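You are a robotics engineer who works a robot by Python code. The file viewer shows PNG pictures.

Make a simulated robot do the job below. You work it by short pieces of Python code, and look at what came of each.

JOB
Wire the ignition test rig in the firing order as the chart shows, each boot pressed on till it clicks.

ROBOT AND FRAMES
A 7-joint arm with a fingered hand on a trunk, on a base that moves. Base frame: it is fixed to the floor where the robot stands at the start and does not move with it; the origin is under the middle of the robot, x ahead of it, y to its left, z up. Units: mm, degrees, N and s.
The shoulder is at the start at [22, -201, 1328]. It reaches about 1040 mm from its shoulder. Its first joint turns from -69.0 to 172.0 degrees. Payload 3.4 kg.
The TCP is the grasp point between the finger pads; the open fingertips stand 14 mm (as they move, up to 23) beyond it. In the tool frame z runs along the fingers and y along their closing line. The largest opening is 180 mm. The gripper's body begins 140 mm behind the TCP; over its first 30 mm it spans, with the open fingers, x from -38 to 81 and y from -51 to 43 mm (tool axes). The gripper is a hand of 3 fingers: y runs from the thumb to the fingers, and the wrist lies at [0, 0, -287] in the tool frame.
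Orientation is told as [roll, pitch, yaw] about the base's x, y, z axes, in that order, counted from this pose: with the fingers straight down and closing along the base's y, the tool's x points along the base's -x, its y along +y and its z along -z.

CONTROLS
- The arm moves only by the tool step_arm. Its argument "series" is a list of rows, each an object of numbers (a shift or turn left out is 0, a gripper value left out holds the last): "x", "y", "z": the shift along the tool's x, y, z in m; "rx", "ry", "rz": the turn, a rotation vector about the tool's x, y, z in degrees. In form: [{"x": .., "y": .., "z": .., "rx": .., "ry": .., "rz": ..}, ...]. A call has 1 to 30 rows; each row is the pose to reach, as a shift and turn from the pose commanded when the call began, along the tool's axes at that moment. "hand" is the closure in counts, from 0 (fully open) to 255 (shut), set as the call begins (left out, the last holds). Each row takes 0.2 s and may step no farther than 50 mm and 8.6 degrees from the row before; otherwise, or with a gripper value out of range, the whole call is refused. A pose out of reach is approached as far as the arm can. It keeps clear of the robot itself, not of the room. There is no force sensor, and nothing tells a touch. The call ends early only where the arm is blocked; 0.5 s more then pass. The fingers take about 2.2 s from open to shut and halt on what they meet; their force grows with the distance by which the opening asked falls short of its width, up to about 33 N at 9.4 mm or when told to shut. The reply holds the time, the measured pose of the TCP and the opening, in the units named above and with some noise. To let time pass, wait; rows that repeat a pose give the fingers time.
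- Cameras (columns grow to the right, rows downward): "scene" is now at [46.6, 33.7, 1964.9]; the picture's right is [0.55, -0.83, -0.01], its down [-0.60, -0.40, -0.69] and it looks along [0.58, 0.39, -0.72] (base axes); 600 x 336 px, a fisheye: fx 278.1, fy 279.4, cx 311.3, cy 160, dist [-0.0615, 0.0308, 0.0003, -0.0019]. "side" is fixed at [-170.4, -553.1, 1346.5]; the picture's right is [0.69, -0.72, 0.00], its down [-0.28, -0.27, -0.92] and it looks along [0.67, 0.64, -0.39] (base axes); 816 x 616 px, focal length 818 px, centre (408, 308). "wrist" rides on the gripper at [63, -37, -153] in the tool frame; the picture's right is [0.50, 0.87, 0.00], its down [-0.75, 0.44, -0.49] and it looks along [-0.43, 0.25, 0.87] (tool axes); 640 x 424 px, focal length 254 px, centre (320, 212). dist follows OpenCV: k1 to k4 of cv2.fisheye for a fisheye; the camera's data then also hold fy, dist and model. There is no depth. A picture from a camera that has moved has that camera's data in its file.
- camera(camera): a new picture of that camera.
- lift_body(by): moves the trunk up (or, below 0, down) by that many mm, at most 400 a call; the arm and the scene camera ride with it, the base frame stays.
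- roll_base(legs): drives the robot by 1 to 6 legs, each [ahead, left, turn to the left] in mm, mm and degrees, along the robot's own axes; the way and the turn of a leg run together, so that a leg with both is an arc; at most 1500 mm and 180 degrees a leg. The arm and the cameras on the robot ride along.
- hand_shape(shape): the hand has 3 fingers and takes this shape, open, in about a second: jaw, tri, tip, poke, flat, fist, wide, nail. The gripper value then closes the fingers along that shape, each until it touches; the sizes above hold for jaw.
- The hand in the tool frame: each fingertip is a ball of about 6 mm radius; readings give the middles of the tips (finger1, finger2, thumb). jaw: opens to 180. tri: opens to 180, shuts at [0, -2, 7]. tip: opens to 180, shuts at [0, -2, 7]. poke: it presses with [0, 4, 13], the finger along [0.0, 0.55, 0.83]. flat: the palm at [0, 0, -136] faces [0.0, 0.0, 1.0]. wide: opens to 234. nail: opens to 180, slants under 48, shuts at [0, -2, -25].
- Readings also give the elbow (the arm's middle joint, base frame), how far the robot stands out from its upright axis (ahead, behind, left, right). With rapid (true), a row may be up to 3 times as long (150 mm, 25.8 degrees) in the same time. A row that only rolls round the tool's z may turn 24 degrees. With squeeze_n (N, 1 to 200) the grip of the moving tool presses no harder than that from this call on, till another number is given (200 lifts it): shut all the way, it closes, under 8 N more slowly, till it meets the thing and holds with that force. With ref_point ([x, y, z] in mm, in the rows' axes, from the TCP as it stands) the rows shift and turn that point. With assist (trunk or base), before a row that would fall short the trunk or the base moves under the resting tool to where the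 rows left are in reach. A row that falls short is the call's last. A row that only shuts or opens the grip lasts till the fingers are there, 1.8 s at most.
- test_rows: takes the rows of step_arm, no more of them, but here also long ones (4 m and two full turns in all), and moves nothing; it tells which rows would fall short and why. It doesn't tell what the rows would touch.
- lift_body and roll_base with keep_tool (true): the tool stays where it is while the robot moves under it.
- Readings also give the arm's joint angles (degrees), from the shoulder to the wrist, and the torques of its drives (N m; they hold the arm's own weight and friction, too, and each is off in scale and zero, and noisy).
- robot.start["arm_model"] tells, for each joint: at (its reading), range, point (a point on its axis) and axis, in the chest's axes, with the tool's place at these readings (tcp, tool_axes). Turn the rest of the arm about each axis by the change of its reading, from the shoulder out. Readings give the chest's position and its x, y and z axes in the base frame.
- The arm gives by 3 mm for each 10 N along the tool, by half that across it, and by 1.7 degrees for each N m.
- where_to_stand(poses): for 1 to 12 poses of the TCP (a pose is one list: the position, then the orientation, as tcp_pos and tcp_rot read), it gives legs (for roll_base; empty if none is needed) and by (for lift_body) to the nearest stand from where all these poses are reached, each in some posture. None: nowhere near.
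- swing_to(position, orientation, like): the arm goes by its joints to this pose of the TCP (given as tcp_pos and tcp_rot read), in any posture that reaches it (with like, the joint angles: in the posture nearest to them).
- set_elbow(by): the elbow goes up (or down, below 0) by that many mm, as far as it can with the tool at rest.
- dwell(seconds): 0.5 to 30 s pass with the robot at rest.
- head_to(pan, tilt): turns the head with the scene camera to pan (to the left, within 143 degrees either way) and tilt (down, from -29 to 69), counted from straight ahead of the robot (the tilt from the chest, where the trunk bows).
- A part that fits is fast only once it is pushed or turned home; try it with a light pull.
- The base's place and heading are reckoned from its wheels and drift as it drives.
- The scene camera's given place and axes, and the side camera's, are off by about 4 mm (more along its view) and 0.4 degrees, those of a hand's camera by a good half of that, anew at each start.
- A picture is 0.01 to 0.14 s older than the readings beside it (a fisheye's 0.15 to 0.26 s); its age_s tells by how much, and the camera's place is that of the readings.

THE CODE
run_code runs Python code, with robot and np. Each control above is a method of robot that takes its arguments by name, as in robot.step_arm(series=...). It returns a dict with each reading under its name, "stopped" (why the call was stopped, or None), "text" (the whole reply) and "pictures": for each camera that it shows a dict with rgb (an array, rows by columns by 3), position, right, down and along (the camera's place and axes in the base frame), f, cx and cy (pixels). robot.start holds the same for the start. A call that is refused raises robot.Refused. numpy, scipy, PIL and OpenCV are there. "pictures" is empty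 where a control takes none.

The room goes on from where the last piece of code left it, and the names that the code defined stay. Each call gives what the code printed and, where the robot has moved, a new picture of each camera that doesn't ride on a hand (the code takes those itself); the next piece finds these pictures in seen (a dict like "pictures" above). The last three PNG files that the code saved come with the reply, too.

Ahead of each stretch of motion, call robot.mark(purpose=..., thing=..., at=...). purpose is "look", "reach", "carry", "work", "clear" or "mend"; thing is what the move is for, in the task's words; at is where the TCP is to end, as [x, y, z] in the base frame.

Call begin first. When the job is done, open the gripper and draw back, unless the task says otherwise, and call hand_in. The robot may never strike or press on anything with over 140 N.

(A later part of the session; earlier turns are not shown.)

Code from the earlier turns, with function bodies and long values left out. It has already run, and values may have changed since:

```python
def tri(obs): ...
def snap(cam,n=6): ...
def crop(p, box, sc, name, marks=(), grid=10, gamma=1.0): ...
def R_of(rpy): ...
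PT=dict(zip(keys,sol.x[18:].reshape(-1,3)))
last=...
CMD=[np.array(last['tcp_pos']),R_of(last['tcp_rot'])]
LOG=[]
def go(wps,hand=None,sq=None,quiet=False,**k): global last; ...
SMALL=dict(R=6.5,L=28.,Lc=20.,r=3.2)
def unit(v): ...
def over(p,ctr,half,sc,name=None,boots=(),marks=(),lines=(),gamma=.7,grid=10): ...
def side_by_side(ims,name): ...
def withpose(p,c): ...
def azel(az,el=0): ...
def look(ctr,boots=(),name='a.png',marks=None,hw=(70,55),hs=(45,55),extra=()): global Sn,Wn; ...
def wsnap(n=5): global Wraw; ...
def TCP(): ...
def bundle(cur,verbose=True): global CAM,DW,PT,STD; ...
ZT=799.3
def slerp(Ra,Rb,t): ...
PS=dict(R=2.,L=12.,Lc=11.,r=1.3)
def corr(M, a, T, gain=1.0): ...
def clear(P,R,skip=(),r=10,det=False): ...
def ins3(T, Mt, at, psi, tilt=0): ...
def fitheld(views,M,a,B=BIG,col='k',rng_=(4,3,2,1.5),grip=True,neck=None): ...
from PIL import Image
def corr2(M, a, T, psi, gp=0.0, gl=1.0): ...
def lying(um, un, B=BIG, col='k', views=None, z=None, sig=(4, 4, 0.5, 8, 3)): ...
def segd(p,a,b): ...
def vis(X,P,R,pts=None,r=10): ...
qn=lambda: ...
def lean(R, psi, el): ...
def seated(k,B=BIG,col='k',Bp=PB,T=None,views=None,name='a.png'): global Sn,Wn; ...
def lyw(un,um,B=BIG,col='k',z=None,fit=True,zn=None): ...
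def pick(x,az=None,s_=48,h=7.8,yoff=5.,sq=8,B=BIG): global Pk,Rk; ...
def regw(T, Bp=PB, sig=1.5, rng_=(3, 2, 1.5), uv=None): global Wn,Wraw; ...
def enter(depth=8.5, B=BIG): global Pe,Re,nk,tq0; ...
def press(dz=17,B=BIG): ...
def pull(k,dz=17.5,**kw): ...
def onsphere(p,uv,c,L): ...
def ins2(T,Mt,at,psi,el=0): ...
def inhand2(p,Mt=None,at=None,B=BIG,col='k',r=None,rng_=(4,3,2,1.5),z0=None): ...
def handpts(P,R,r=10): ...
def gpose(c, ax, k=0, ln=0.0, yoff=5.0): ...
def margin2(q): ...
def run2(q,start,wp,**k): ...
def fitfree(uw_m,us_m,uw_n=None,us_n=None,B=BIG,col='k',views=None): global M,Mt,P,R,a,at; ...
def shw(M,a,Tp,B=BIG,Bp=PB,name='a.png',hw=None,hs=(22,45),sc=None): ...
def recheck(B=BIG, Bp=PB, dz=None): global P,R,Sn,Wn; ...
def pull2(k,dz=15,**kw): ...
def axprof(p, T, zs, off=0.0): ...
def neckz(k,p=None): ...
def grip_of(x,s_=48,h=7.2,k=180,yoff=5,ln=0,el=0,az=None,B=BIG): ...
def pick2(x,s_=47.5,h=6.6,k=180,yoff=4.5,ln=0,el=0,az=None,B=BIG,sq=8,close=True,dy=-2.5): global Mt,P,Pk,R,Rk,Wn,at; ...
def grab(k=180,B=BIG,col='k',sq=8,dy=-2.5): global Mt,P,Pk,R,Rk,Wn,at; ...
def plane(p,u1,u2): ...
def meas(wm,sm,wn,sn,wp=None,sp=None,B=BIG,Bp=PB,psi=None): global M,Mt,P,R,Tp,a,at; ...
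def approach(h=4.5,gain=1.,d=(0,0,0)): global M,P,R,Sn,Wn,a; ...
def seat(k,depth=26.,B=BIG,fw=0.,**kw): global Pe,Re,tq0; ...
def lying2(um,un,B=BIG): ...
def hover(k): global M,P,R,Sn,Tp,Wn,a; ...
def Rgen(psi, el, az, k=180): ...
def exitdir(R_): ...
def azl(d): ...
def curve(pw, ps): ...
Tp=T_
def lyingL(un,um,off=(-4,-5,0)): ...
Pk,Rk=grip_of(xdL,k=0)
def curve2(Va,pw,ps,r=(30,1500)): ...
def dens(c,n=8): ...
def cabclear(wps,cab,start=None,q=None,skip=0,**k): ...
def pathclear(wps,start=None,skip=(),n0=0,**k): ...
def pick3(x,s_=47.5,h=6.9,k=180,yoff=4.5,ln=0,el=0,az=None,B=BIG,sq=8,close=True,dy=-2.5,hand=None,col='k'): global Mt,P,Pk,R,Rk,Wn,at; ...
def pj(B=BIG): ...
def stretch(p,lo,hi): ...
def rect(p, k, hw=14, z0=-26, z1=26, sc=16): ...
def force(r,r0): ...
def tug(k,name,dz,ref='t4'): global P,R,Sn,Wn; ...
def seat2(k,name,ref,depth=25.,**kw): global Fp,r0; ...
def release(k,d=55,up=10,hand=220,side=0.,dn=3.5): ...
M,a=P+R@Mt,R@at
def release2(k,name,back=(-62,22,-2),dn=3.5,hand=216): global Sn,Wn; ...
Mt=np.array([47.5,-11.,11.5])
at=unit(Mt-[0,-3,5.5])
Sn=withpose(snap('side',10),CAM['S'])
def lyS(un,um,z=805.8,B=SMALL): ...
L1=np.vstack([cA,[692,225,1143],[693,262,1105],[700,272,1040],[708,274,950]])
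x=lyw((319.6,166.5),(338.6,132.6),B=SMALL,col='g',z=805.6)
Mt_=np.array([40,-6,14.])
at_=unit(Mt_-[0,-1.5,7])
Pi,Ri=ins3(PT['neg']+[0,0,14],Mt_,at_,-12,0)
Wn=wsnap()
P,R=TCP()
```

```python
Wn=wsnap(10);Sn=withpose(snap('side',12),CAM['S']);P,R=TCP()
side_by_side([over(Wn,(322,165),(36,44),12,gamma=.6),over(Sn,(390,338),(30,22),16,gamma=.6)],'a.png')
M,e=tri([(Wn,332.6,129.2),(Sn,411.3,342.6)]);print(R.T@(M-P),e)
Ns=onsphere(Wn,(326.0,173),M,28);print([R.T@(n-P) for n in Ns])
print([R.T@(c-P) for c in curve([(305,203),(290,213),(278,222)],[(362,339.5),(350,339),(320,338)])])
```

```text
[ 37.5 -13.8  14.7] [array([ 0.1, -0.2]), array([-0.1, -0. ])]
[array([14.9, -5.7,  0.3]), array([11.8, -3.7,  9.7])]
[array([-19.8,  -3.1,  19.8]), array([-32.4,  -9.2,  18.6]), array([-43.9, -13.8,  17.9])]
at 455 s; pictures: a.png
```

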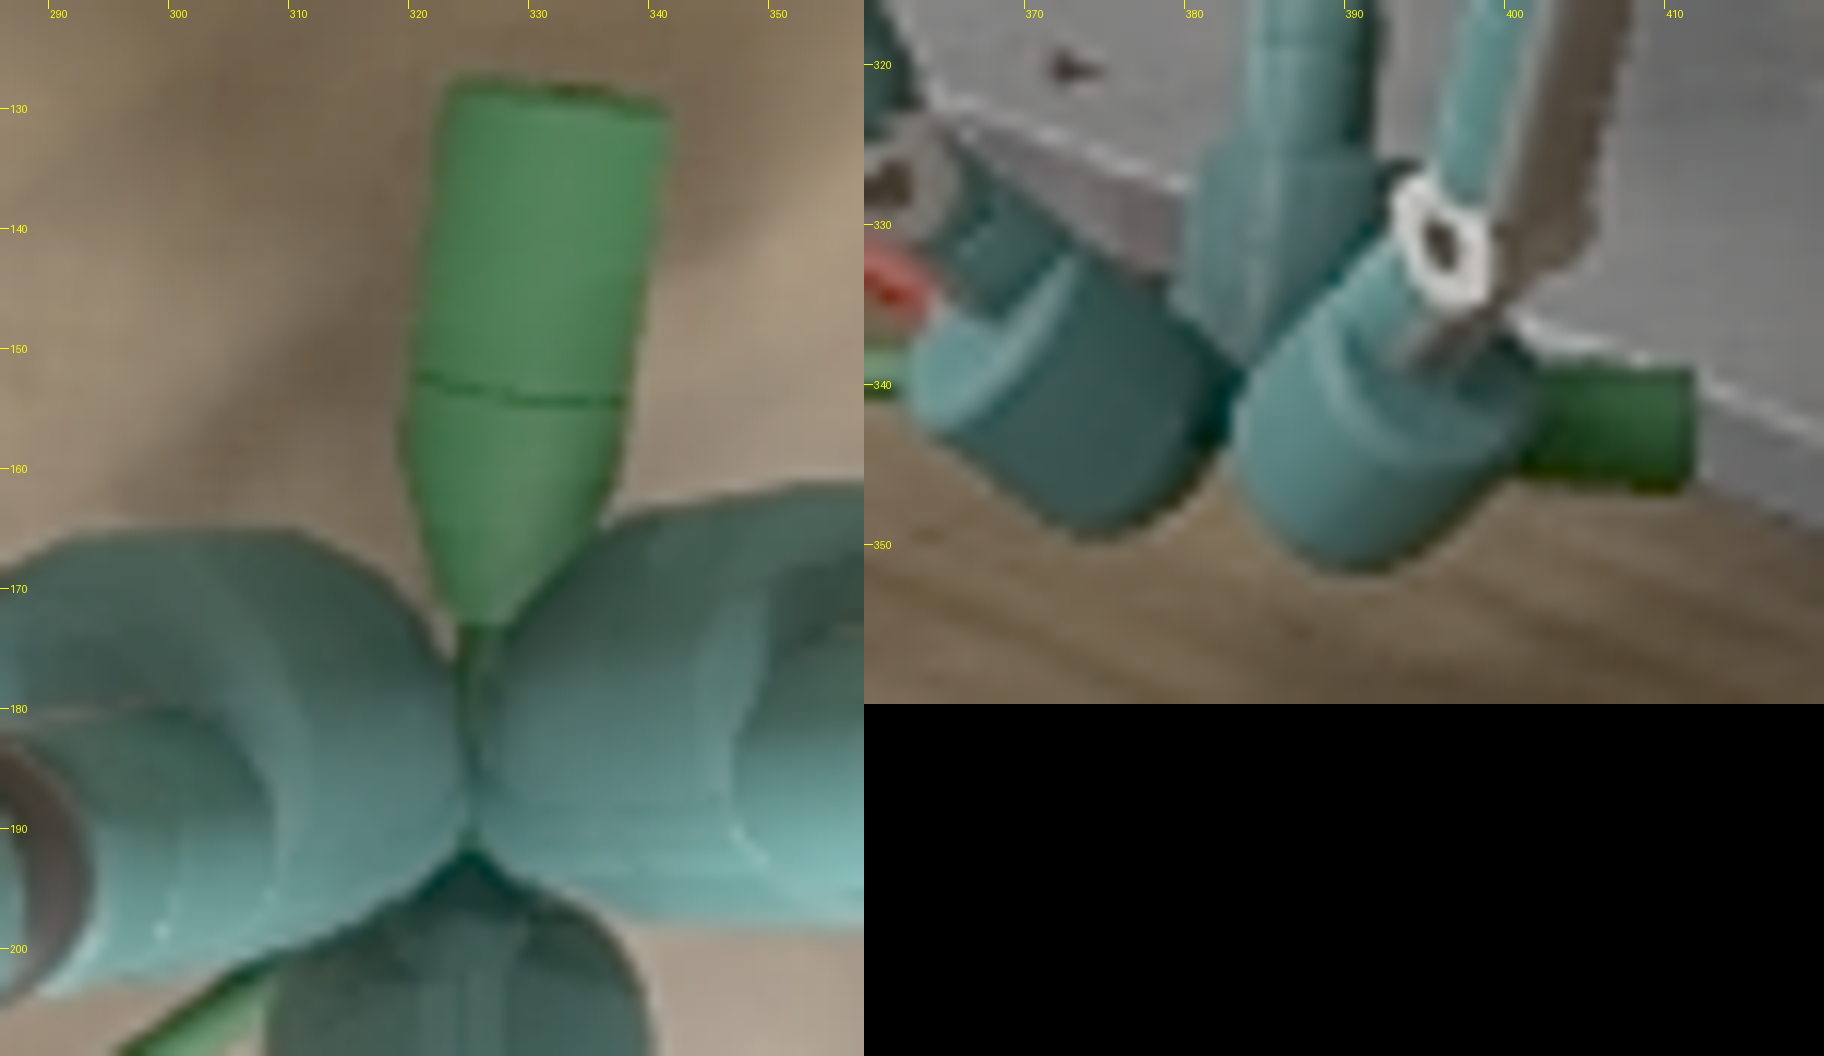

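```python
Mt=np.array([37.5,-13.8,14.7]);at=unit(Mt-[11.8,-3.7,9.7])
for psi in (-35,-28,-20,-12):
    Pi,Ri=ins3(PT['neg']+[0,0,12],Mt,at,psi,0)
    w2=[(np.array([600,320,925.]),lean(slerp(Rk,Ri,.4),psi,57)),(Pi+[-50,8,14],slerp(Rk,Ri,.9)),(Pi,Ri)]
    q2,info,pts=run2(qn(),CMD,w2);print(psi,Pi.round(),q2.round(),info,'vis',vis(PT['neg']+[0,0,12],Pi,Ri,pts,r=7),vis(PT['neg']+[0,0,26],Pi,Ri,r=7),clear(Pi-[0,0,28],Ri,skip=('neg',),r=7),min(c[0] for c in cabclear(w2,L1)))
side_by_side([over(Sn,PT['neg'],(36,30),14,gamma=.6,marks=[PT['neg'],PT['pos']])],'a.png')
```

```text
-35 [732. 420. 979.] [  58.    0. -103.   69.   -9. -106.   48.] {'mg': 7, 'mx': 11, 'err': 0.0, 'q6': 65, 'ez': 1117, 'tot': 479} vis (np.float64(24.1), 95) 12.4 [('pos', 12.4), ('ht', 15.5), ('coil', 18.3)] 39
-28 [731. 420. 979.] [  56.    6. -100.   76.  -17. -101.   44.] {'mg': 13, 'mx': 11, 'err': 0.0, 'q6': 65, 'ez': 1104, 'tot': 470} vis (np.float64(22.0), 69) 11.0 [('ht', 16.9), ('pos', 17.3), ('coil', 19.0)] 39
-20 [731. 419. 979.] [ 53.  11. -97.  82. -25. -94.  40.] {'mg': 20, 'mx': 10, 'err': 0.0, 'q6': 65, 'ez': 1090, 'tot': 466} vis (np.float64(18.4), 46) 8.5 [('ht', 18.2), ('coil', 19.1), ('pos', 23.3)] 39
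-12 [731. 417. 979.] [ 49.  17. -92.  87. -31. -84.  36.] {'mg': 19, 'mx': 10, 'err': 0.0, 'q6': 64, 'ez': 1078, 'tot': 469} vis (np.float64(14.0), 33) 4.6 [('ht', 18.7), ('coil', 19.9), ('pos', 29.4)] 39
at 455 s; pictures: a.png
```

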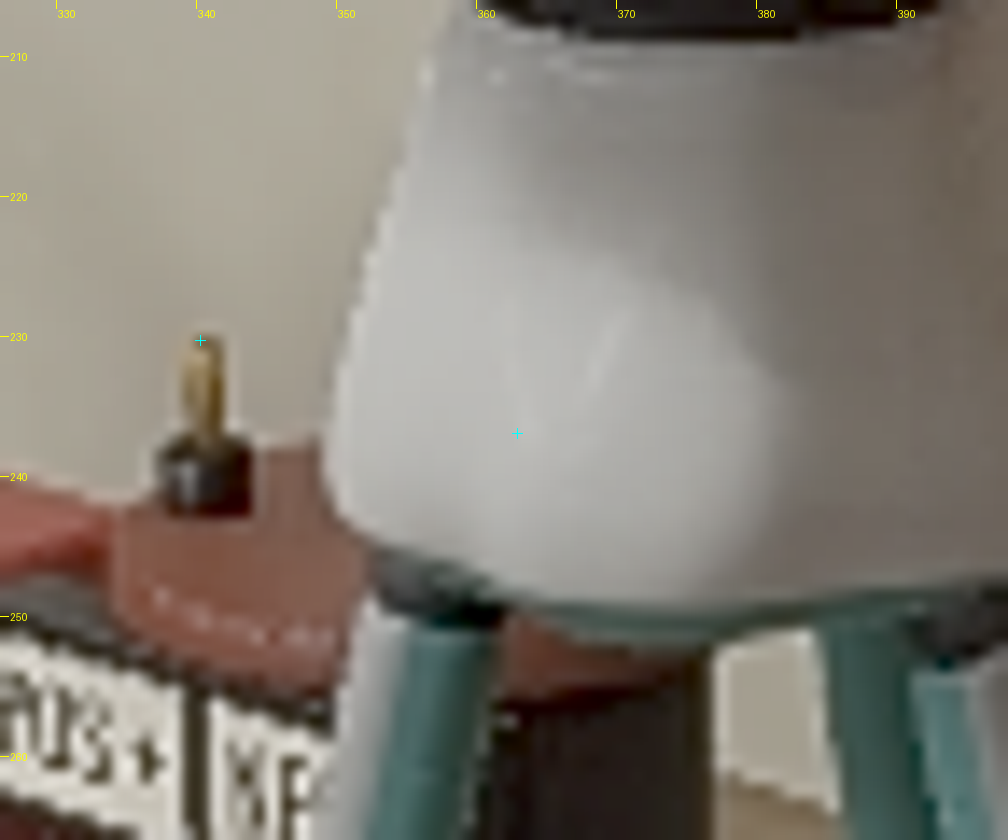

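```python
Pi,Ri=ins3(PT['neg']+[-2,0,15],Mt,at,-12,0)
w2=[(np.array([605,315,920.]),lean(slerp(Rk,Ri,.4),-5,57)),(Pi+[-50,-5,12],slerp(Rk,Ri,.9)),(Pi,Ri)]
print(run2(qn(),CMD,w2)[:2],min(c[1] for c in pathclear(w2)),min(c[0] for c in cabclear(w2,L1)))
go(w2,v=25,w=5.5);hover('neg');shw(M,a,Tp,SMALL,PS);pj(SMALL)
Image.fromarray(Wn['rgb']).resize((1280,848)).save('b.png')
```

```text
(array([ 46.9,  17.1, -89.4,  87.7, -32.7, -83.6,  33.4]), {'mg': 19, 'mx': 10, 'err': 0.0, 'q6': 63, 'ez': 1069, 'tot': 472}) 32.3 38
t 462.6 n 32 tcp [728.8, 417.8, 981.2] err [-0.2  0.3 -0.6] [-0.1  0.  -0.2] w 0.1 tips [[6.3, 4.0, 8.3], [-3.9, 6.0, 6.6], [0.1, -5.0, 8.7]] q [ 46.  16. -89.  87. -33. -84.  33.]
[332.7 128.9] [362.5 228.4] [325.9 173. ] [362.2 212.3] [340.5 102.3] [363.  236.9]
at 463 s; pictures: scene, side, a.png, b.png
```

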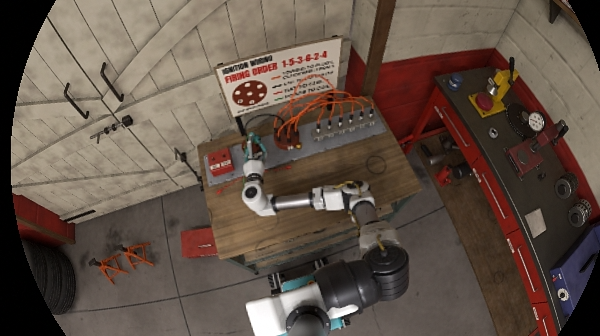

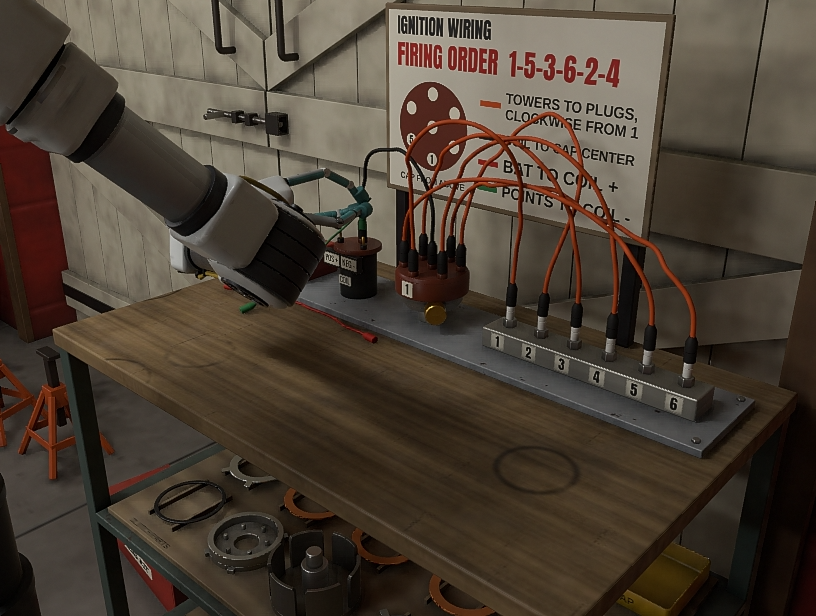

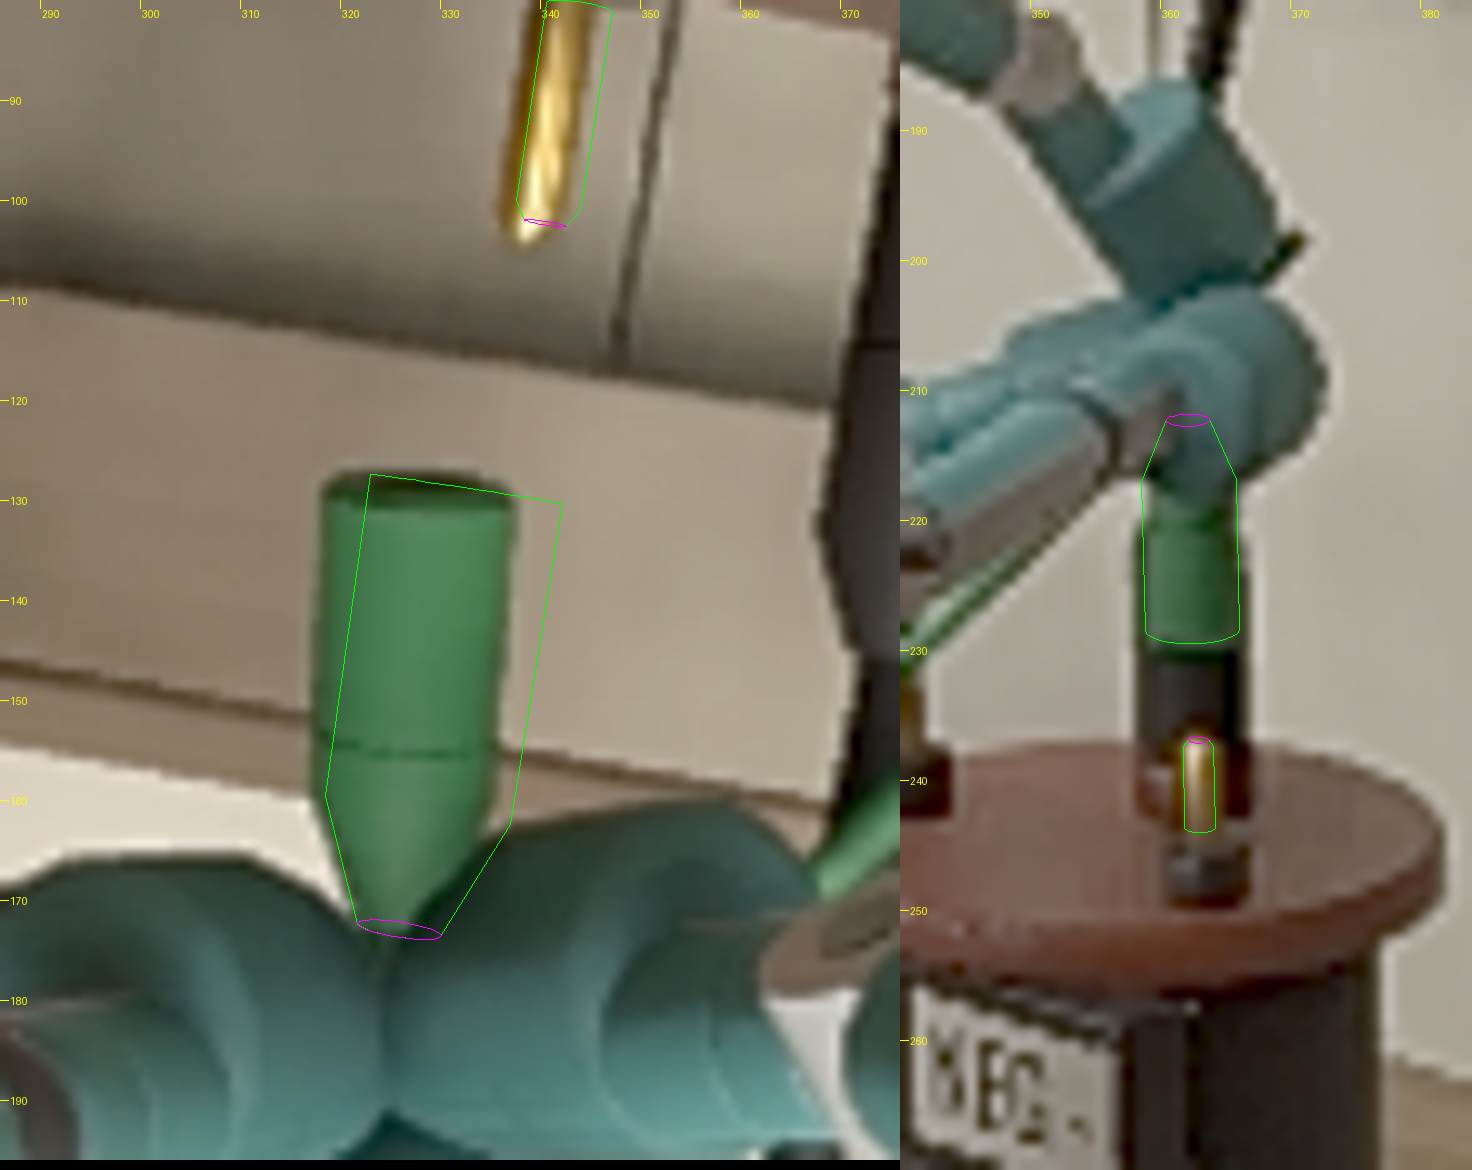

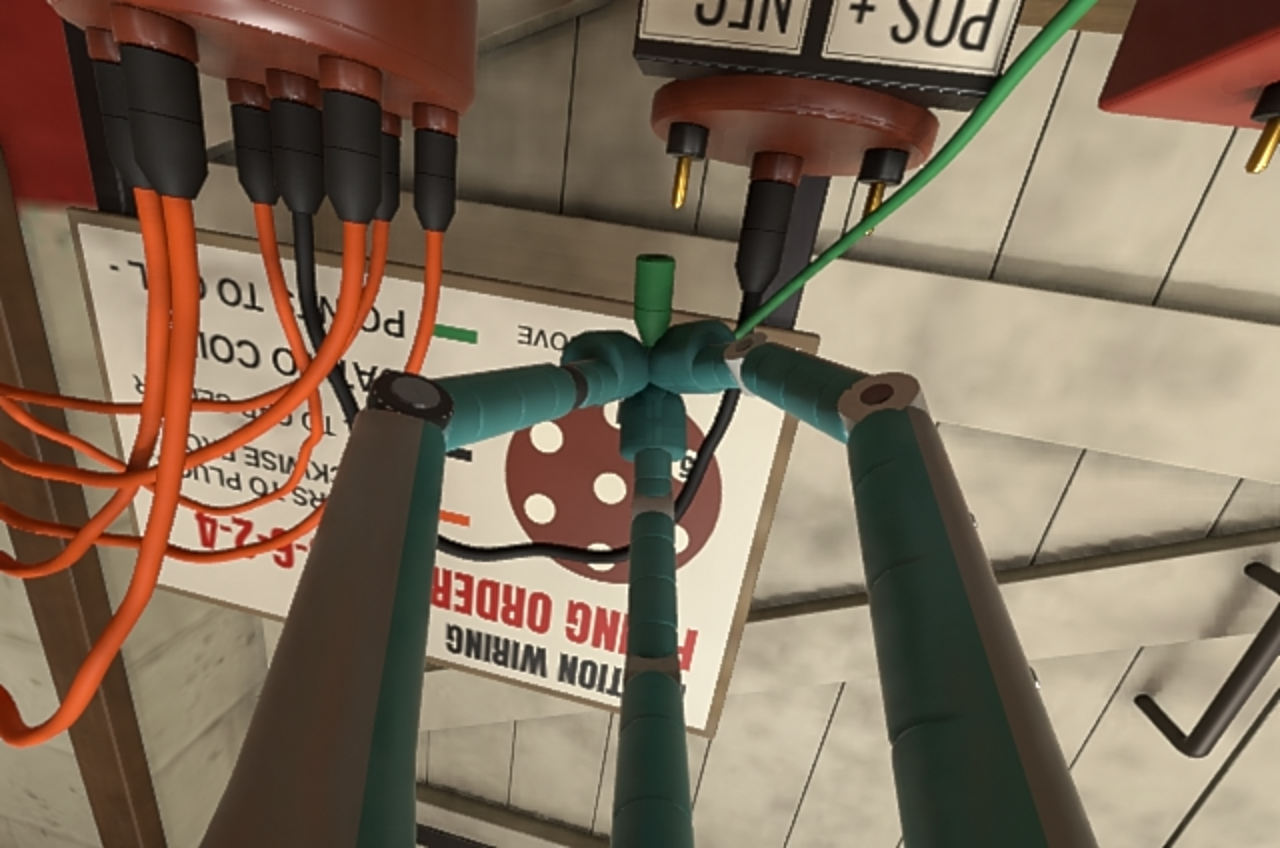

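```python
Sn=withpose(snap('side',14),CAM['S'])
def gcen(p,rows,u0,u1,ch='g'):
    # centre of the coloured band in each row
    im=p['rgb'].astype(float);o=[]
    for v in rows:
        r=im[v,u0:u1];g=(r[:,1]-(r[:,0]+r[:,2])/2) if ch=='g' else (r[:,0]-(r[:,1]+r[:,2])/2)
        g=np.clip(g/(r.sum(1)+10),0,None);g=np.clip(g-.15*g.max(),0,None);o.append(round(float((g*(np.arange(u0,u1)+.5)).sum()/g.sum()),2))
    return o
print(gcen(Sn,range(220,230),355,371));print(Sn['rgb'][224:229,356:370].mean(0).round().T)
over(stretch(Sn,0,90),(363,230),(14,18),28,'a.png',gamma=.8,grid=5)
```

```text
[362.57, 362.45, 362.52, 362.44, 362.57, 362.56, 362.59, 362.52, 362.67, 362.18]
[[130. 122.  17.  33.  26.  21.  16.  10.   8.  12.  23. 159. 136. 134.]
 [123. 120.  26.  56.  54.  47.  39.  29.  23.  22.  25. 155. 129. 128.]
 [107. 104.   9.  34.  31.  25.  20.  11.   7.   7.  12. 140. 112. 109.]]
at 463 s; pictures: a.png
```

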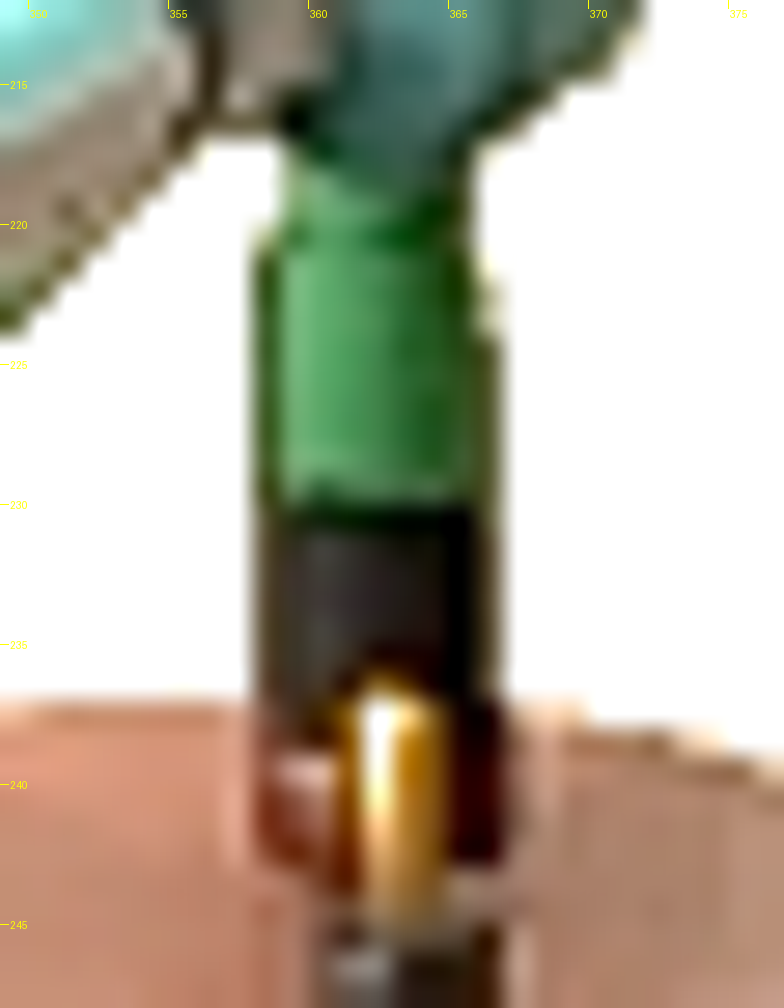

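```python
PS.update(L=14.,Lc=12.5,r=1.)
meas((327.9,129.2),(362.55,229.0),(325.0,173),(362.35,218),(338.5,104.3),(363.0,236.6),SMALL,PS)
```

```text
mouth-post [-4.2 -3.7 15.2] post [737.5 416.  926. ] res [array([-0.1, -0.3]), array([-0. , -0.1])] [array([-0. , -0.3]), array([-0. , -0.1])] 
lean along/left [-3.4 -5.1] tool mouth [ 36.4 -16.7  12.7] neck [11.5 -4.3  9.4]
at 463 s; pictures: a.png
```

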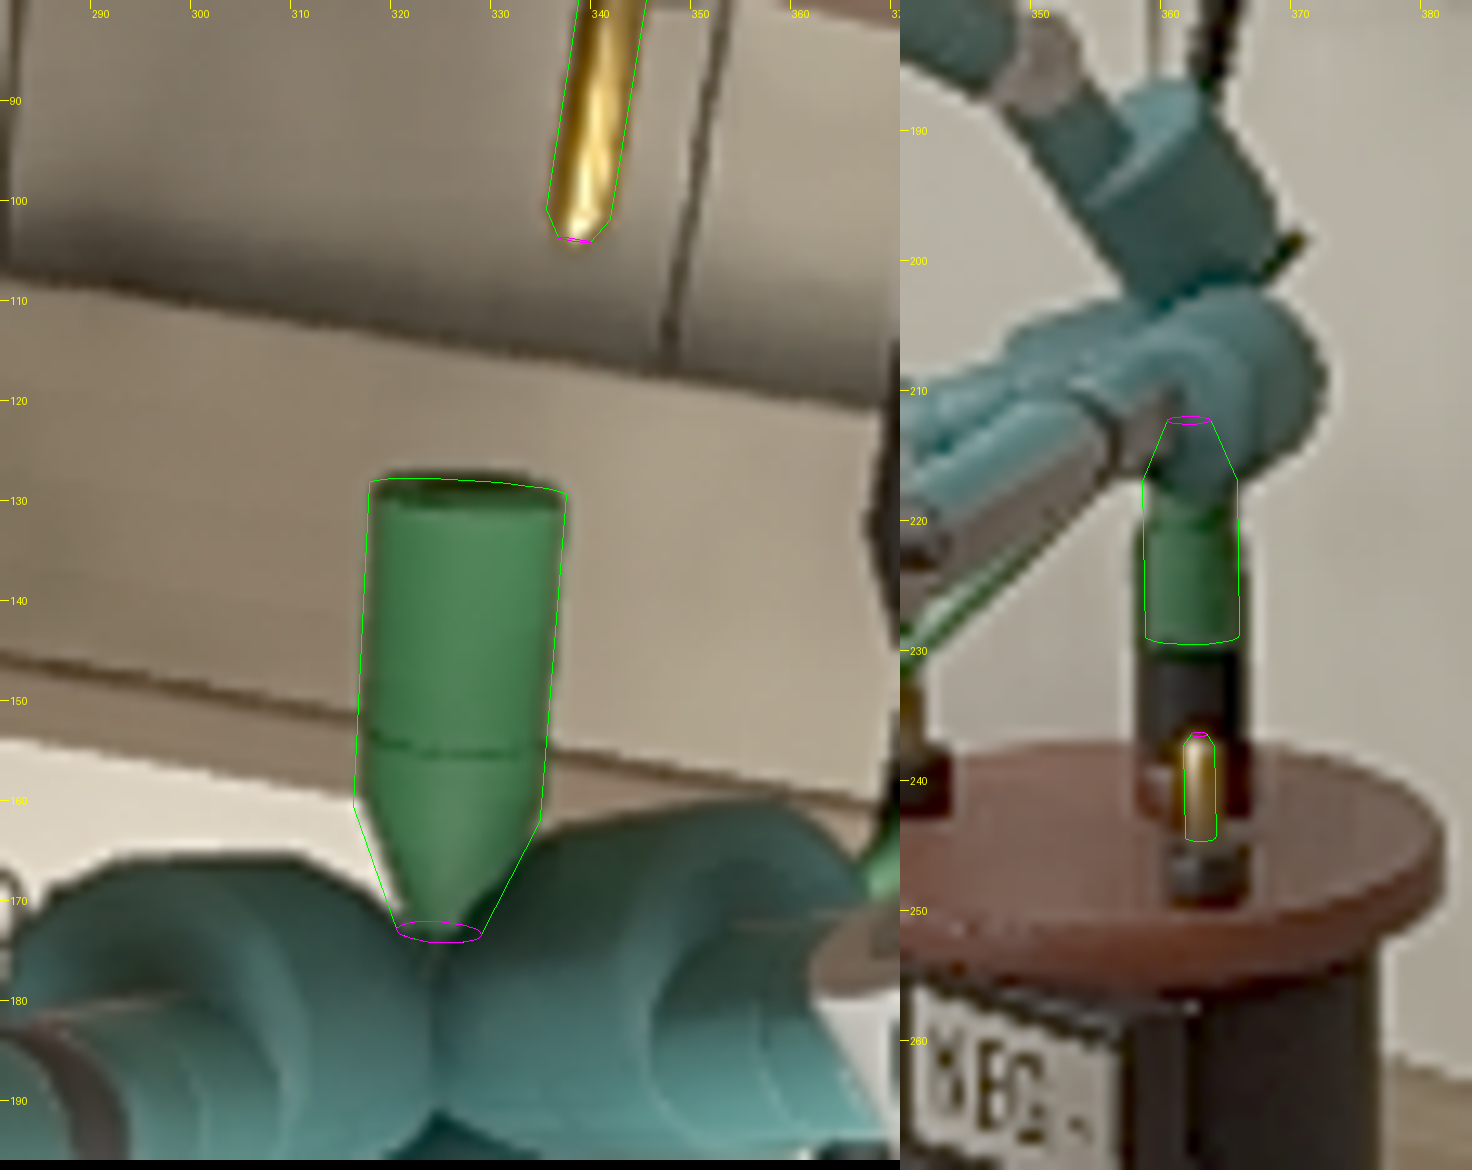

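```python
a=unit(a-azel(-12)*np.radians(1.5));at=R.T@a
Pp,Rp=corr(M,a,Tp+[0,0,-16]);print(clear(Pp,Rp,skip=('neg',),r=7))
approach(h=4.); shw(M,a,Tp,SMALL,PS); pj(SMALL)
Sn=withpose(snap('side',14),CAM['S']);print(gcen(Sn,range(226,236),355,371))
over(stretch(Sn,0,90),(363,232),(14,16),24,'b.png',gamma=.8,grid=5)
```

```text
[('ht', 18.9), ('coil', 19.0), ('pos', 28.2)]
t 463.9 n 4 tcp [729.0, 418.3, 969.1] err [-0.2 -0.  -1.1] [-0.1  0.2 -0. ] w 0.1 tips [[6.3, 4.0, 8.3], [-3.9, 6.0, 6.6], [0.1, -5.0, 8.7]] q [ 46.  16. -91.  82. -39. -82.  43.]
[327.8 128.9] [362.8 235.1] [324.8 172.9] [362.5 219.1] [328.5 124.3] [363.  236.5]
[363.16, 363.14, 362.98, 362.78, 362.89, 362.89, 362.85, 362.98, 363.17, 362.79]
at 464 s; pictures: scene, side, a.png, b.png
```

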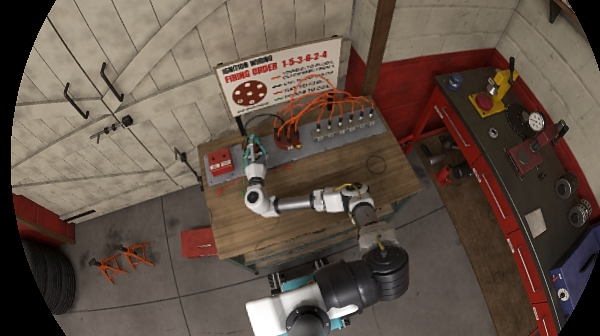

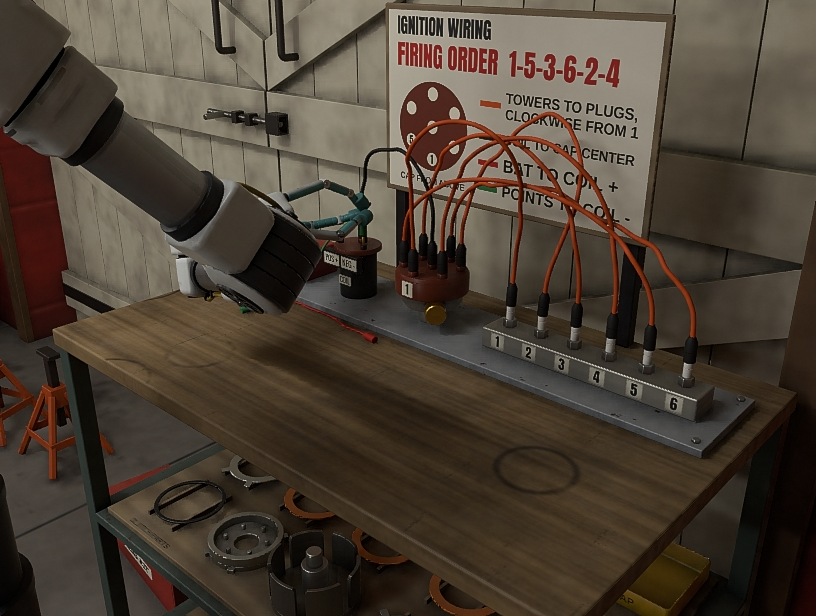

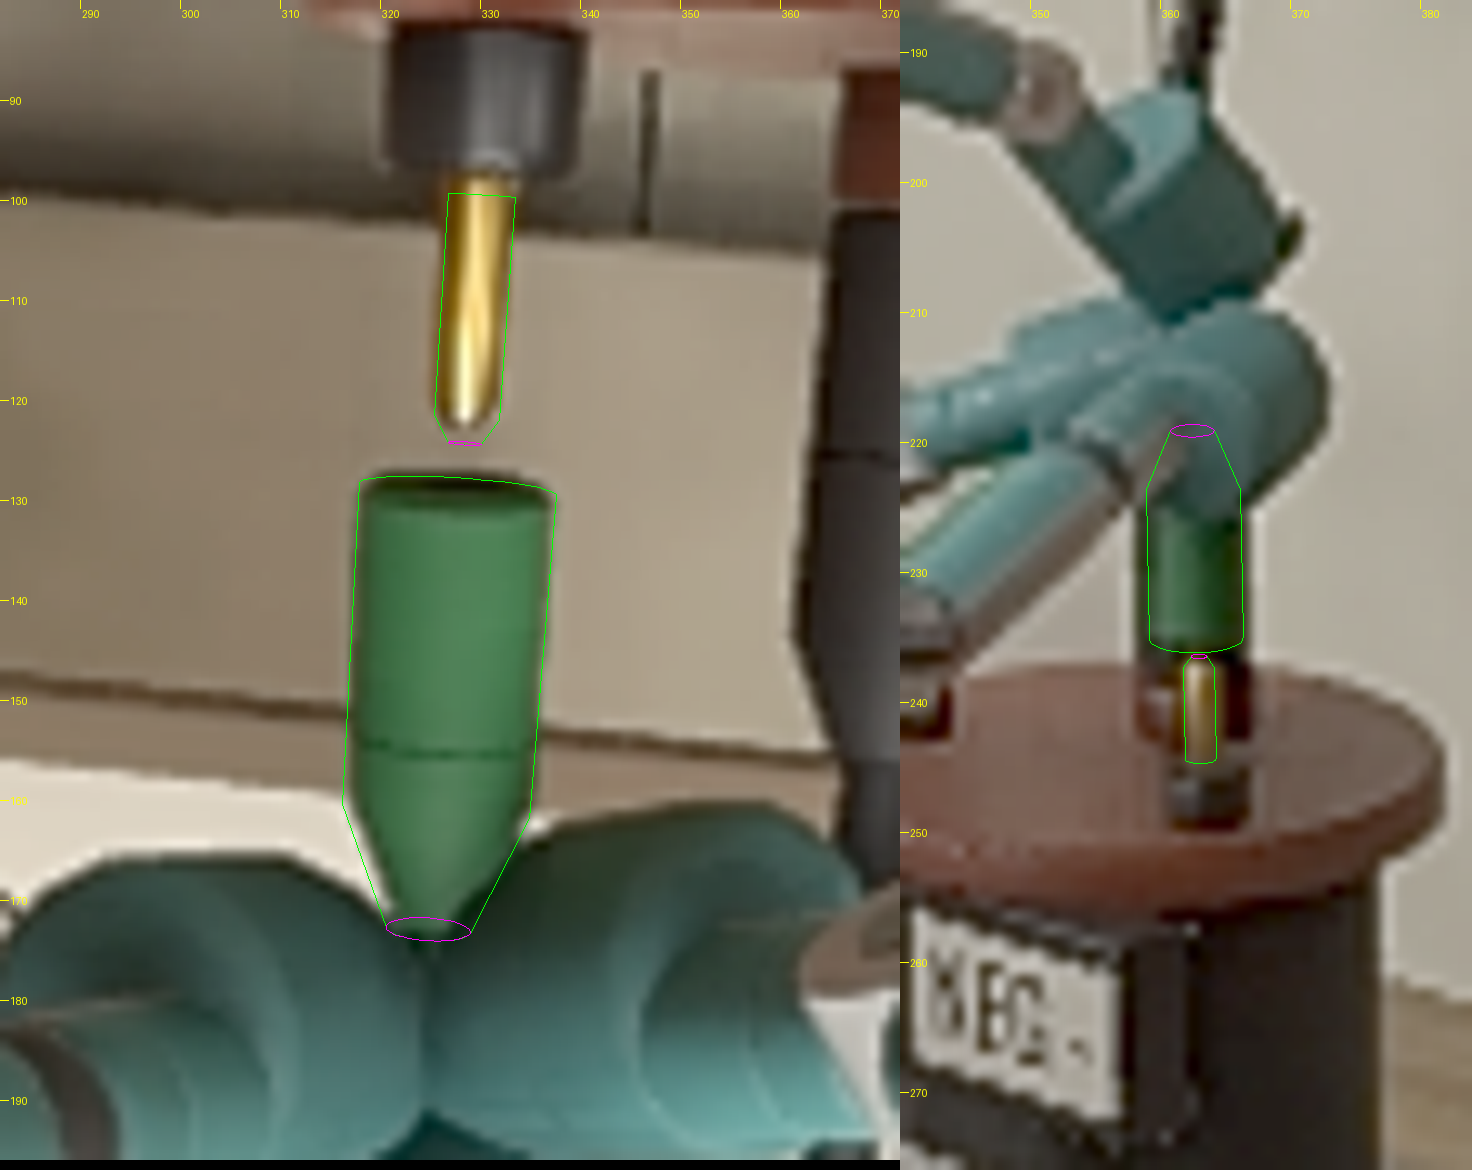

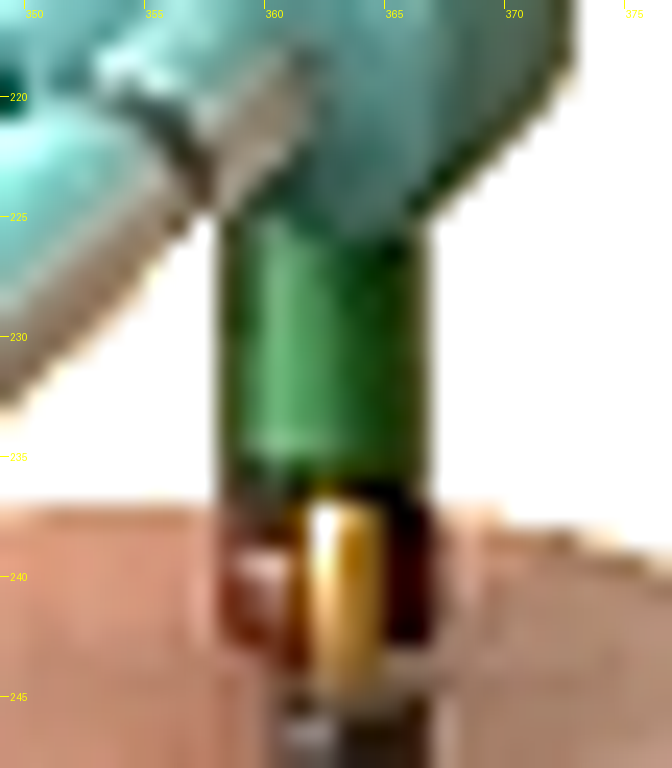

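```python
meas((327.7,129.2),(362.8,234.6),(324.9,173),(363.0,226),(328.4,123.0),(363.15,236.5),SMALL,PS)
r0=last
robot.mark(purpose='work',thing='press the green boot onto coil NEG',at=(CMD[0]+[0,0,-22]).round().tolist())
Pe,Re=CMD[0].copy(),CMD[1].copy();tq0=np.array(last['joint torques']);d=Tp-M;h=-d[2];d[2]=0;f_=unit(Re[:,2]*[1,1,0])
go([(Pe+d+[0,0,-max(h-2.5,.5)],Re),(Pe+d+[0,0,-h-2],Re),(Pe+d+f_*.5+[0,0,-h-10],Re)],v=3.5,nmin=5)
recheck(SMALL,PS);print(force(last,r0))
side_by_side([rect(Wn,Tp,22,-26,45,12),rect(Sn,Tp,22,-26,45,12)],'a.png')
```

```text
mouth-post [-0.8 -0.1  3.6] post [738.  416.  925.6] res [array([0.2, 0.5]), array([0.1, 0.2])] [array([0.2, 0.5]), array([0.1, 0.2])] 
lean along/left [-3.1 -0.3] tool mouth [ 35.9 -16.4  12.9] neck [10.9 -3.8 11.7]
t 465.2 n 5 tcp [730.6, 419.8, 959.8] err [0.1 1.5 3.1] [ 0.  -0.  -0.1] w 0.1 tips [[7.0, 4.9, 8.0], [-3.4, 7.0, 6.5], [-0.2, -4.0, 8.2]] q [ 45.  15. -91.  80. -40. -81.  44.]
mouth by hand - post [ 2.1  1.6 -5.6] actual-cmd [ 0.2 -0.6  3.9] dtorq [-3.2  0.4 -0.9 -0.5  1.3  0.2  0. ]
[-0.4 -0.5 -4.3]
at 465 s; pictures: scene, side, a.png
```

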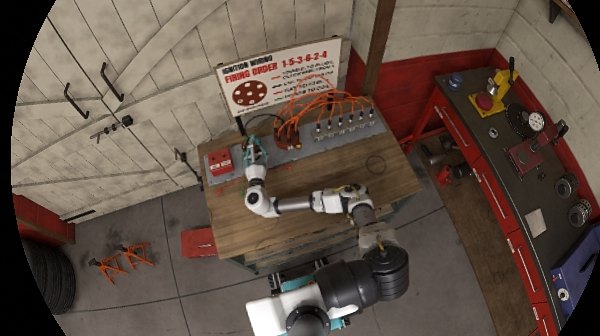

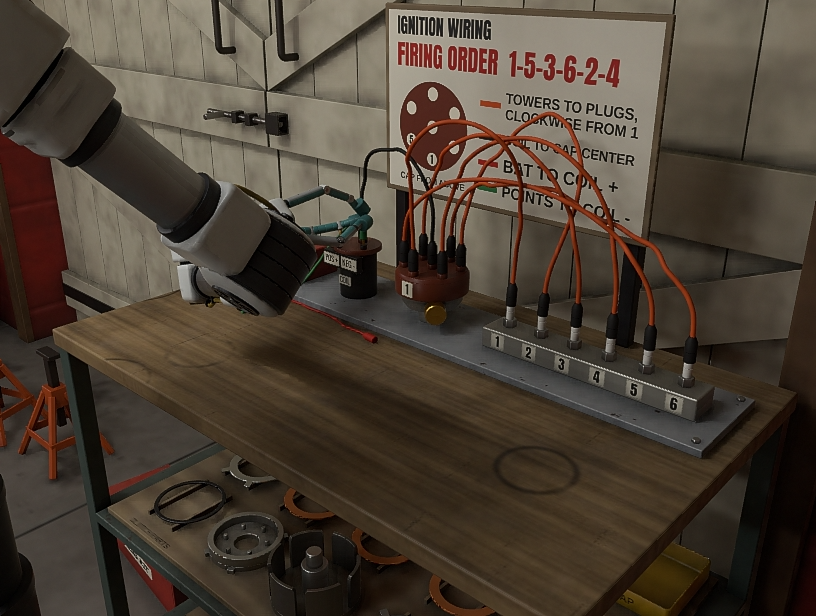

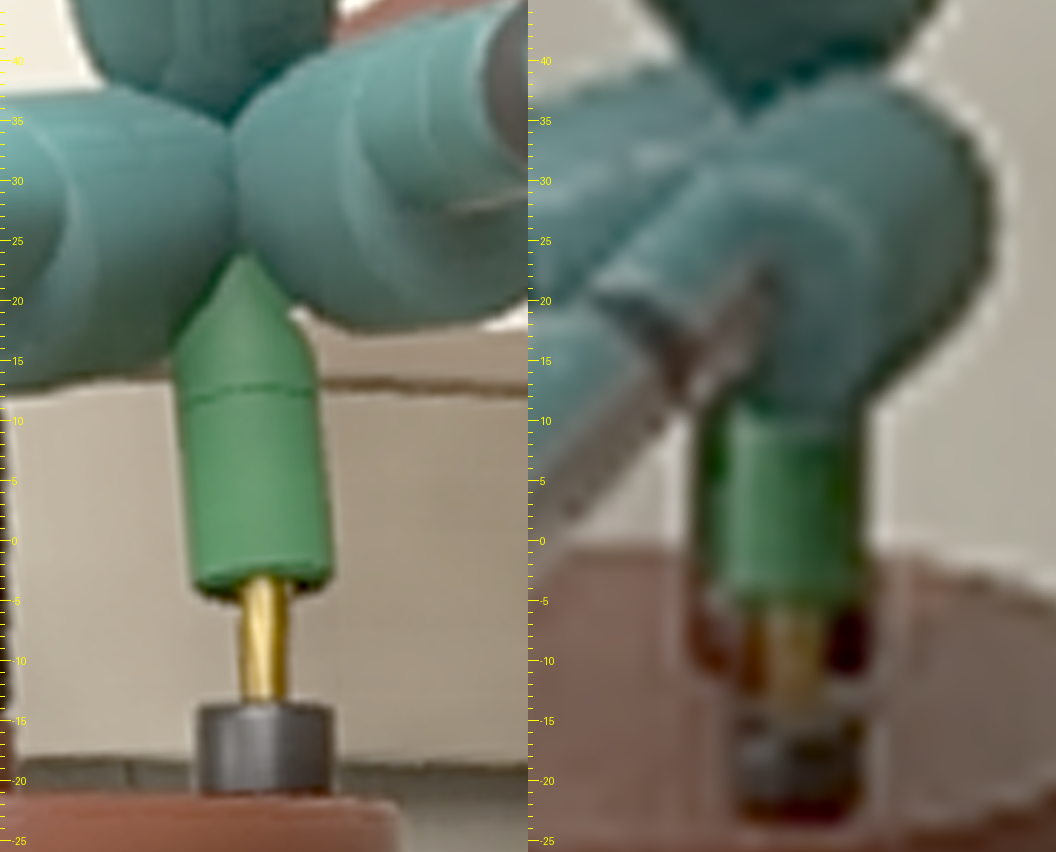

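```python
l_=np.array([-f_[1],f_[0],0])
go([(CMD[0]-f_*2.8-l_*2.4+[0,0,-1.5],Re),(CMD[0]-f_*3-l_*2.6+[0,0,-7],Re)],v=2.5,nmin=4)
def rv(T,ref=None,hw=22):
    global Wn,Sn,P,R
    Wn=wsnap(8);Sn=withpose(snap('side',8),CAM['S']);P,R=TCP();print('actual-cmd',P-CMD[0],'force',force(last,r0))
    side_by_side([rect(Wn,T,hw,-26,45,12)]+([rect(Wn,ref,14,-26,45,12)] if ref else [])+[rect(Sn,T,hw,-26,45,12)],'a.png')
rv(Tp)
```

```text
t 466.5 n 5 tcp [726.3, 418.3, 954.4] err [-0.8  2.   4.7] [ 0.1 -0.2 -0. ] w 0.1 tips [[7.0, 4.9, 8.0], [-3.4, 7.0, 6.5], [-0.2, -4.0, 8.2]] q [ 44.  16. -91.  80. -41. -81.  45.]
actual-cmd [ 0.5 -0.9  3.8] force [-0.5 -0.6 -7.9]
at 467 s; pictures: scene, side, a.png
```

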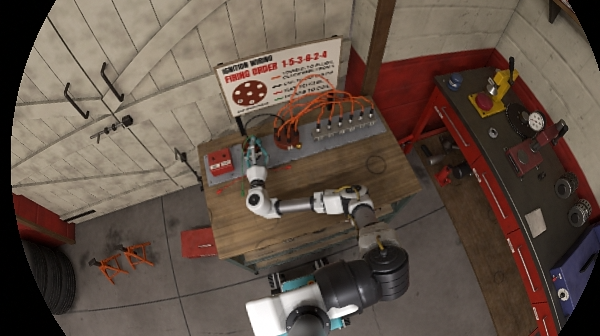

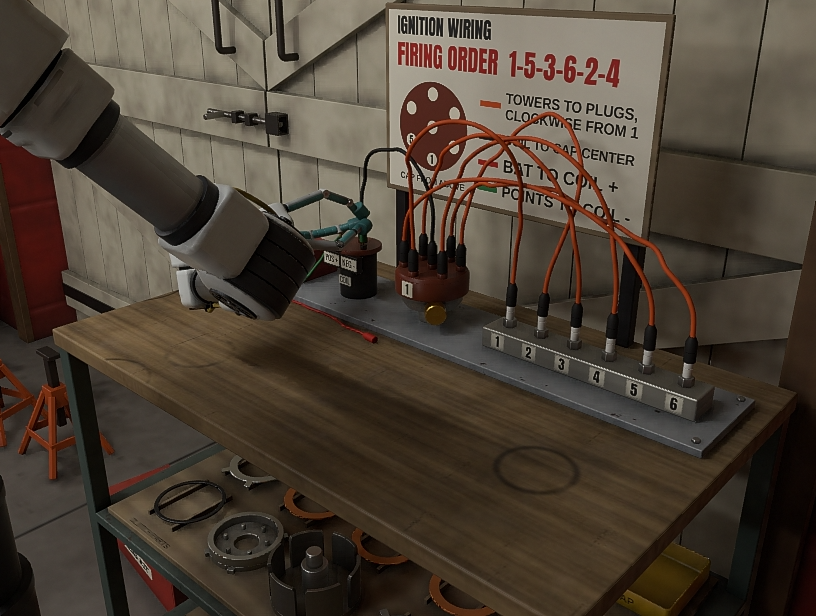

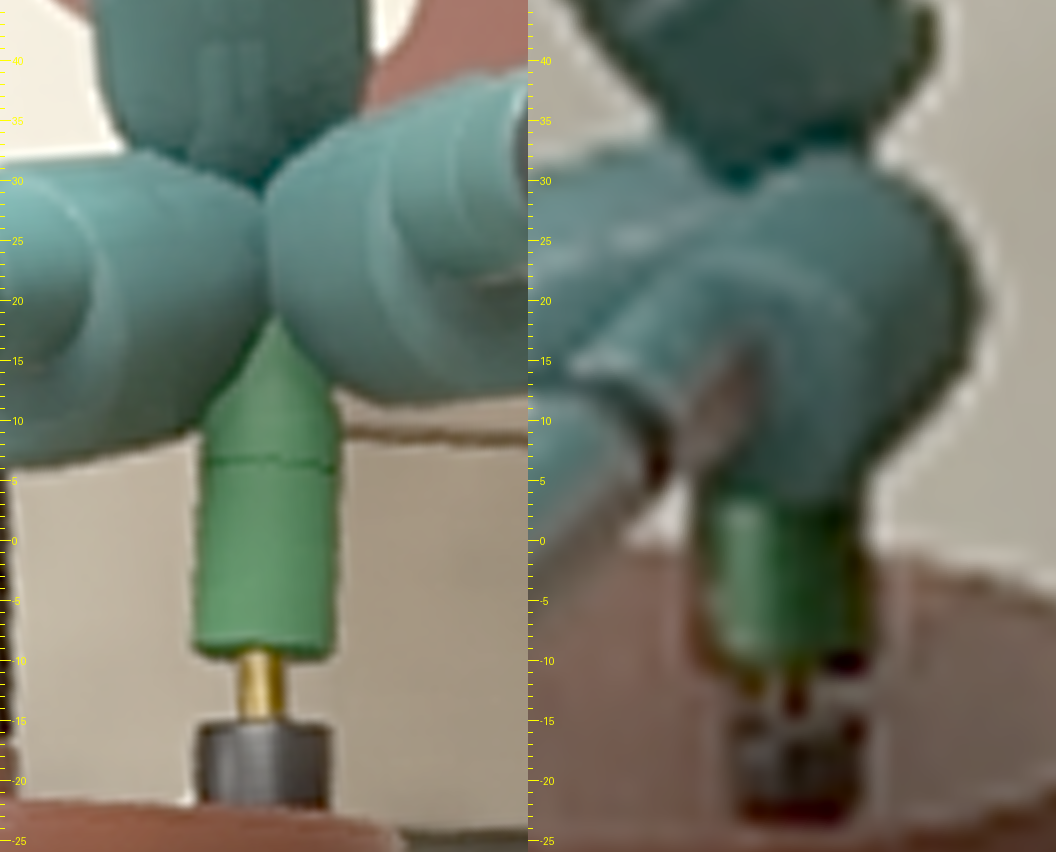

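```python
go([(CMD[0]+l_*.6-f_*.3+[0,0,-11],Re)],v=2.8,nmin=4);rv(Tp)
```

```text
t 467.8 n 5 tcp [727.8, 417.4, 944.7] err [0.9 0.5 6. ] [ 0.  -0.5 -0.1] w 0.1 tips [[5.2, 6.9, 8.1], [-6.0, 8.5, 7.5], [-0.3, -1.9, 6.7]] q [ 44.  15. -92.  78. -42. -81.  46.]
actual-cmd [ 1.4 -1.2  8.1] force [  0.2   0.9 -12.3]
at 468 s; pictures: scene, side, a.png
```

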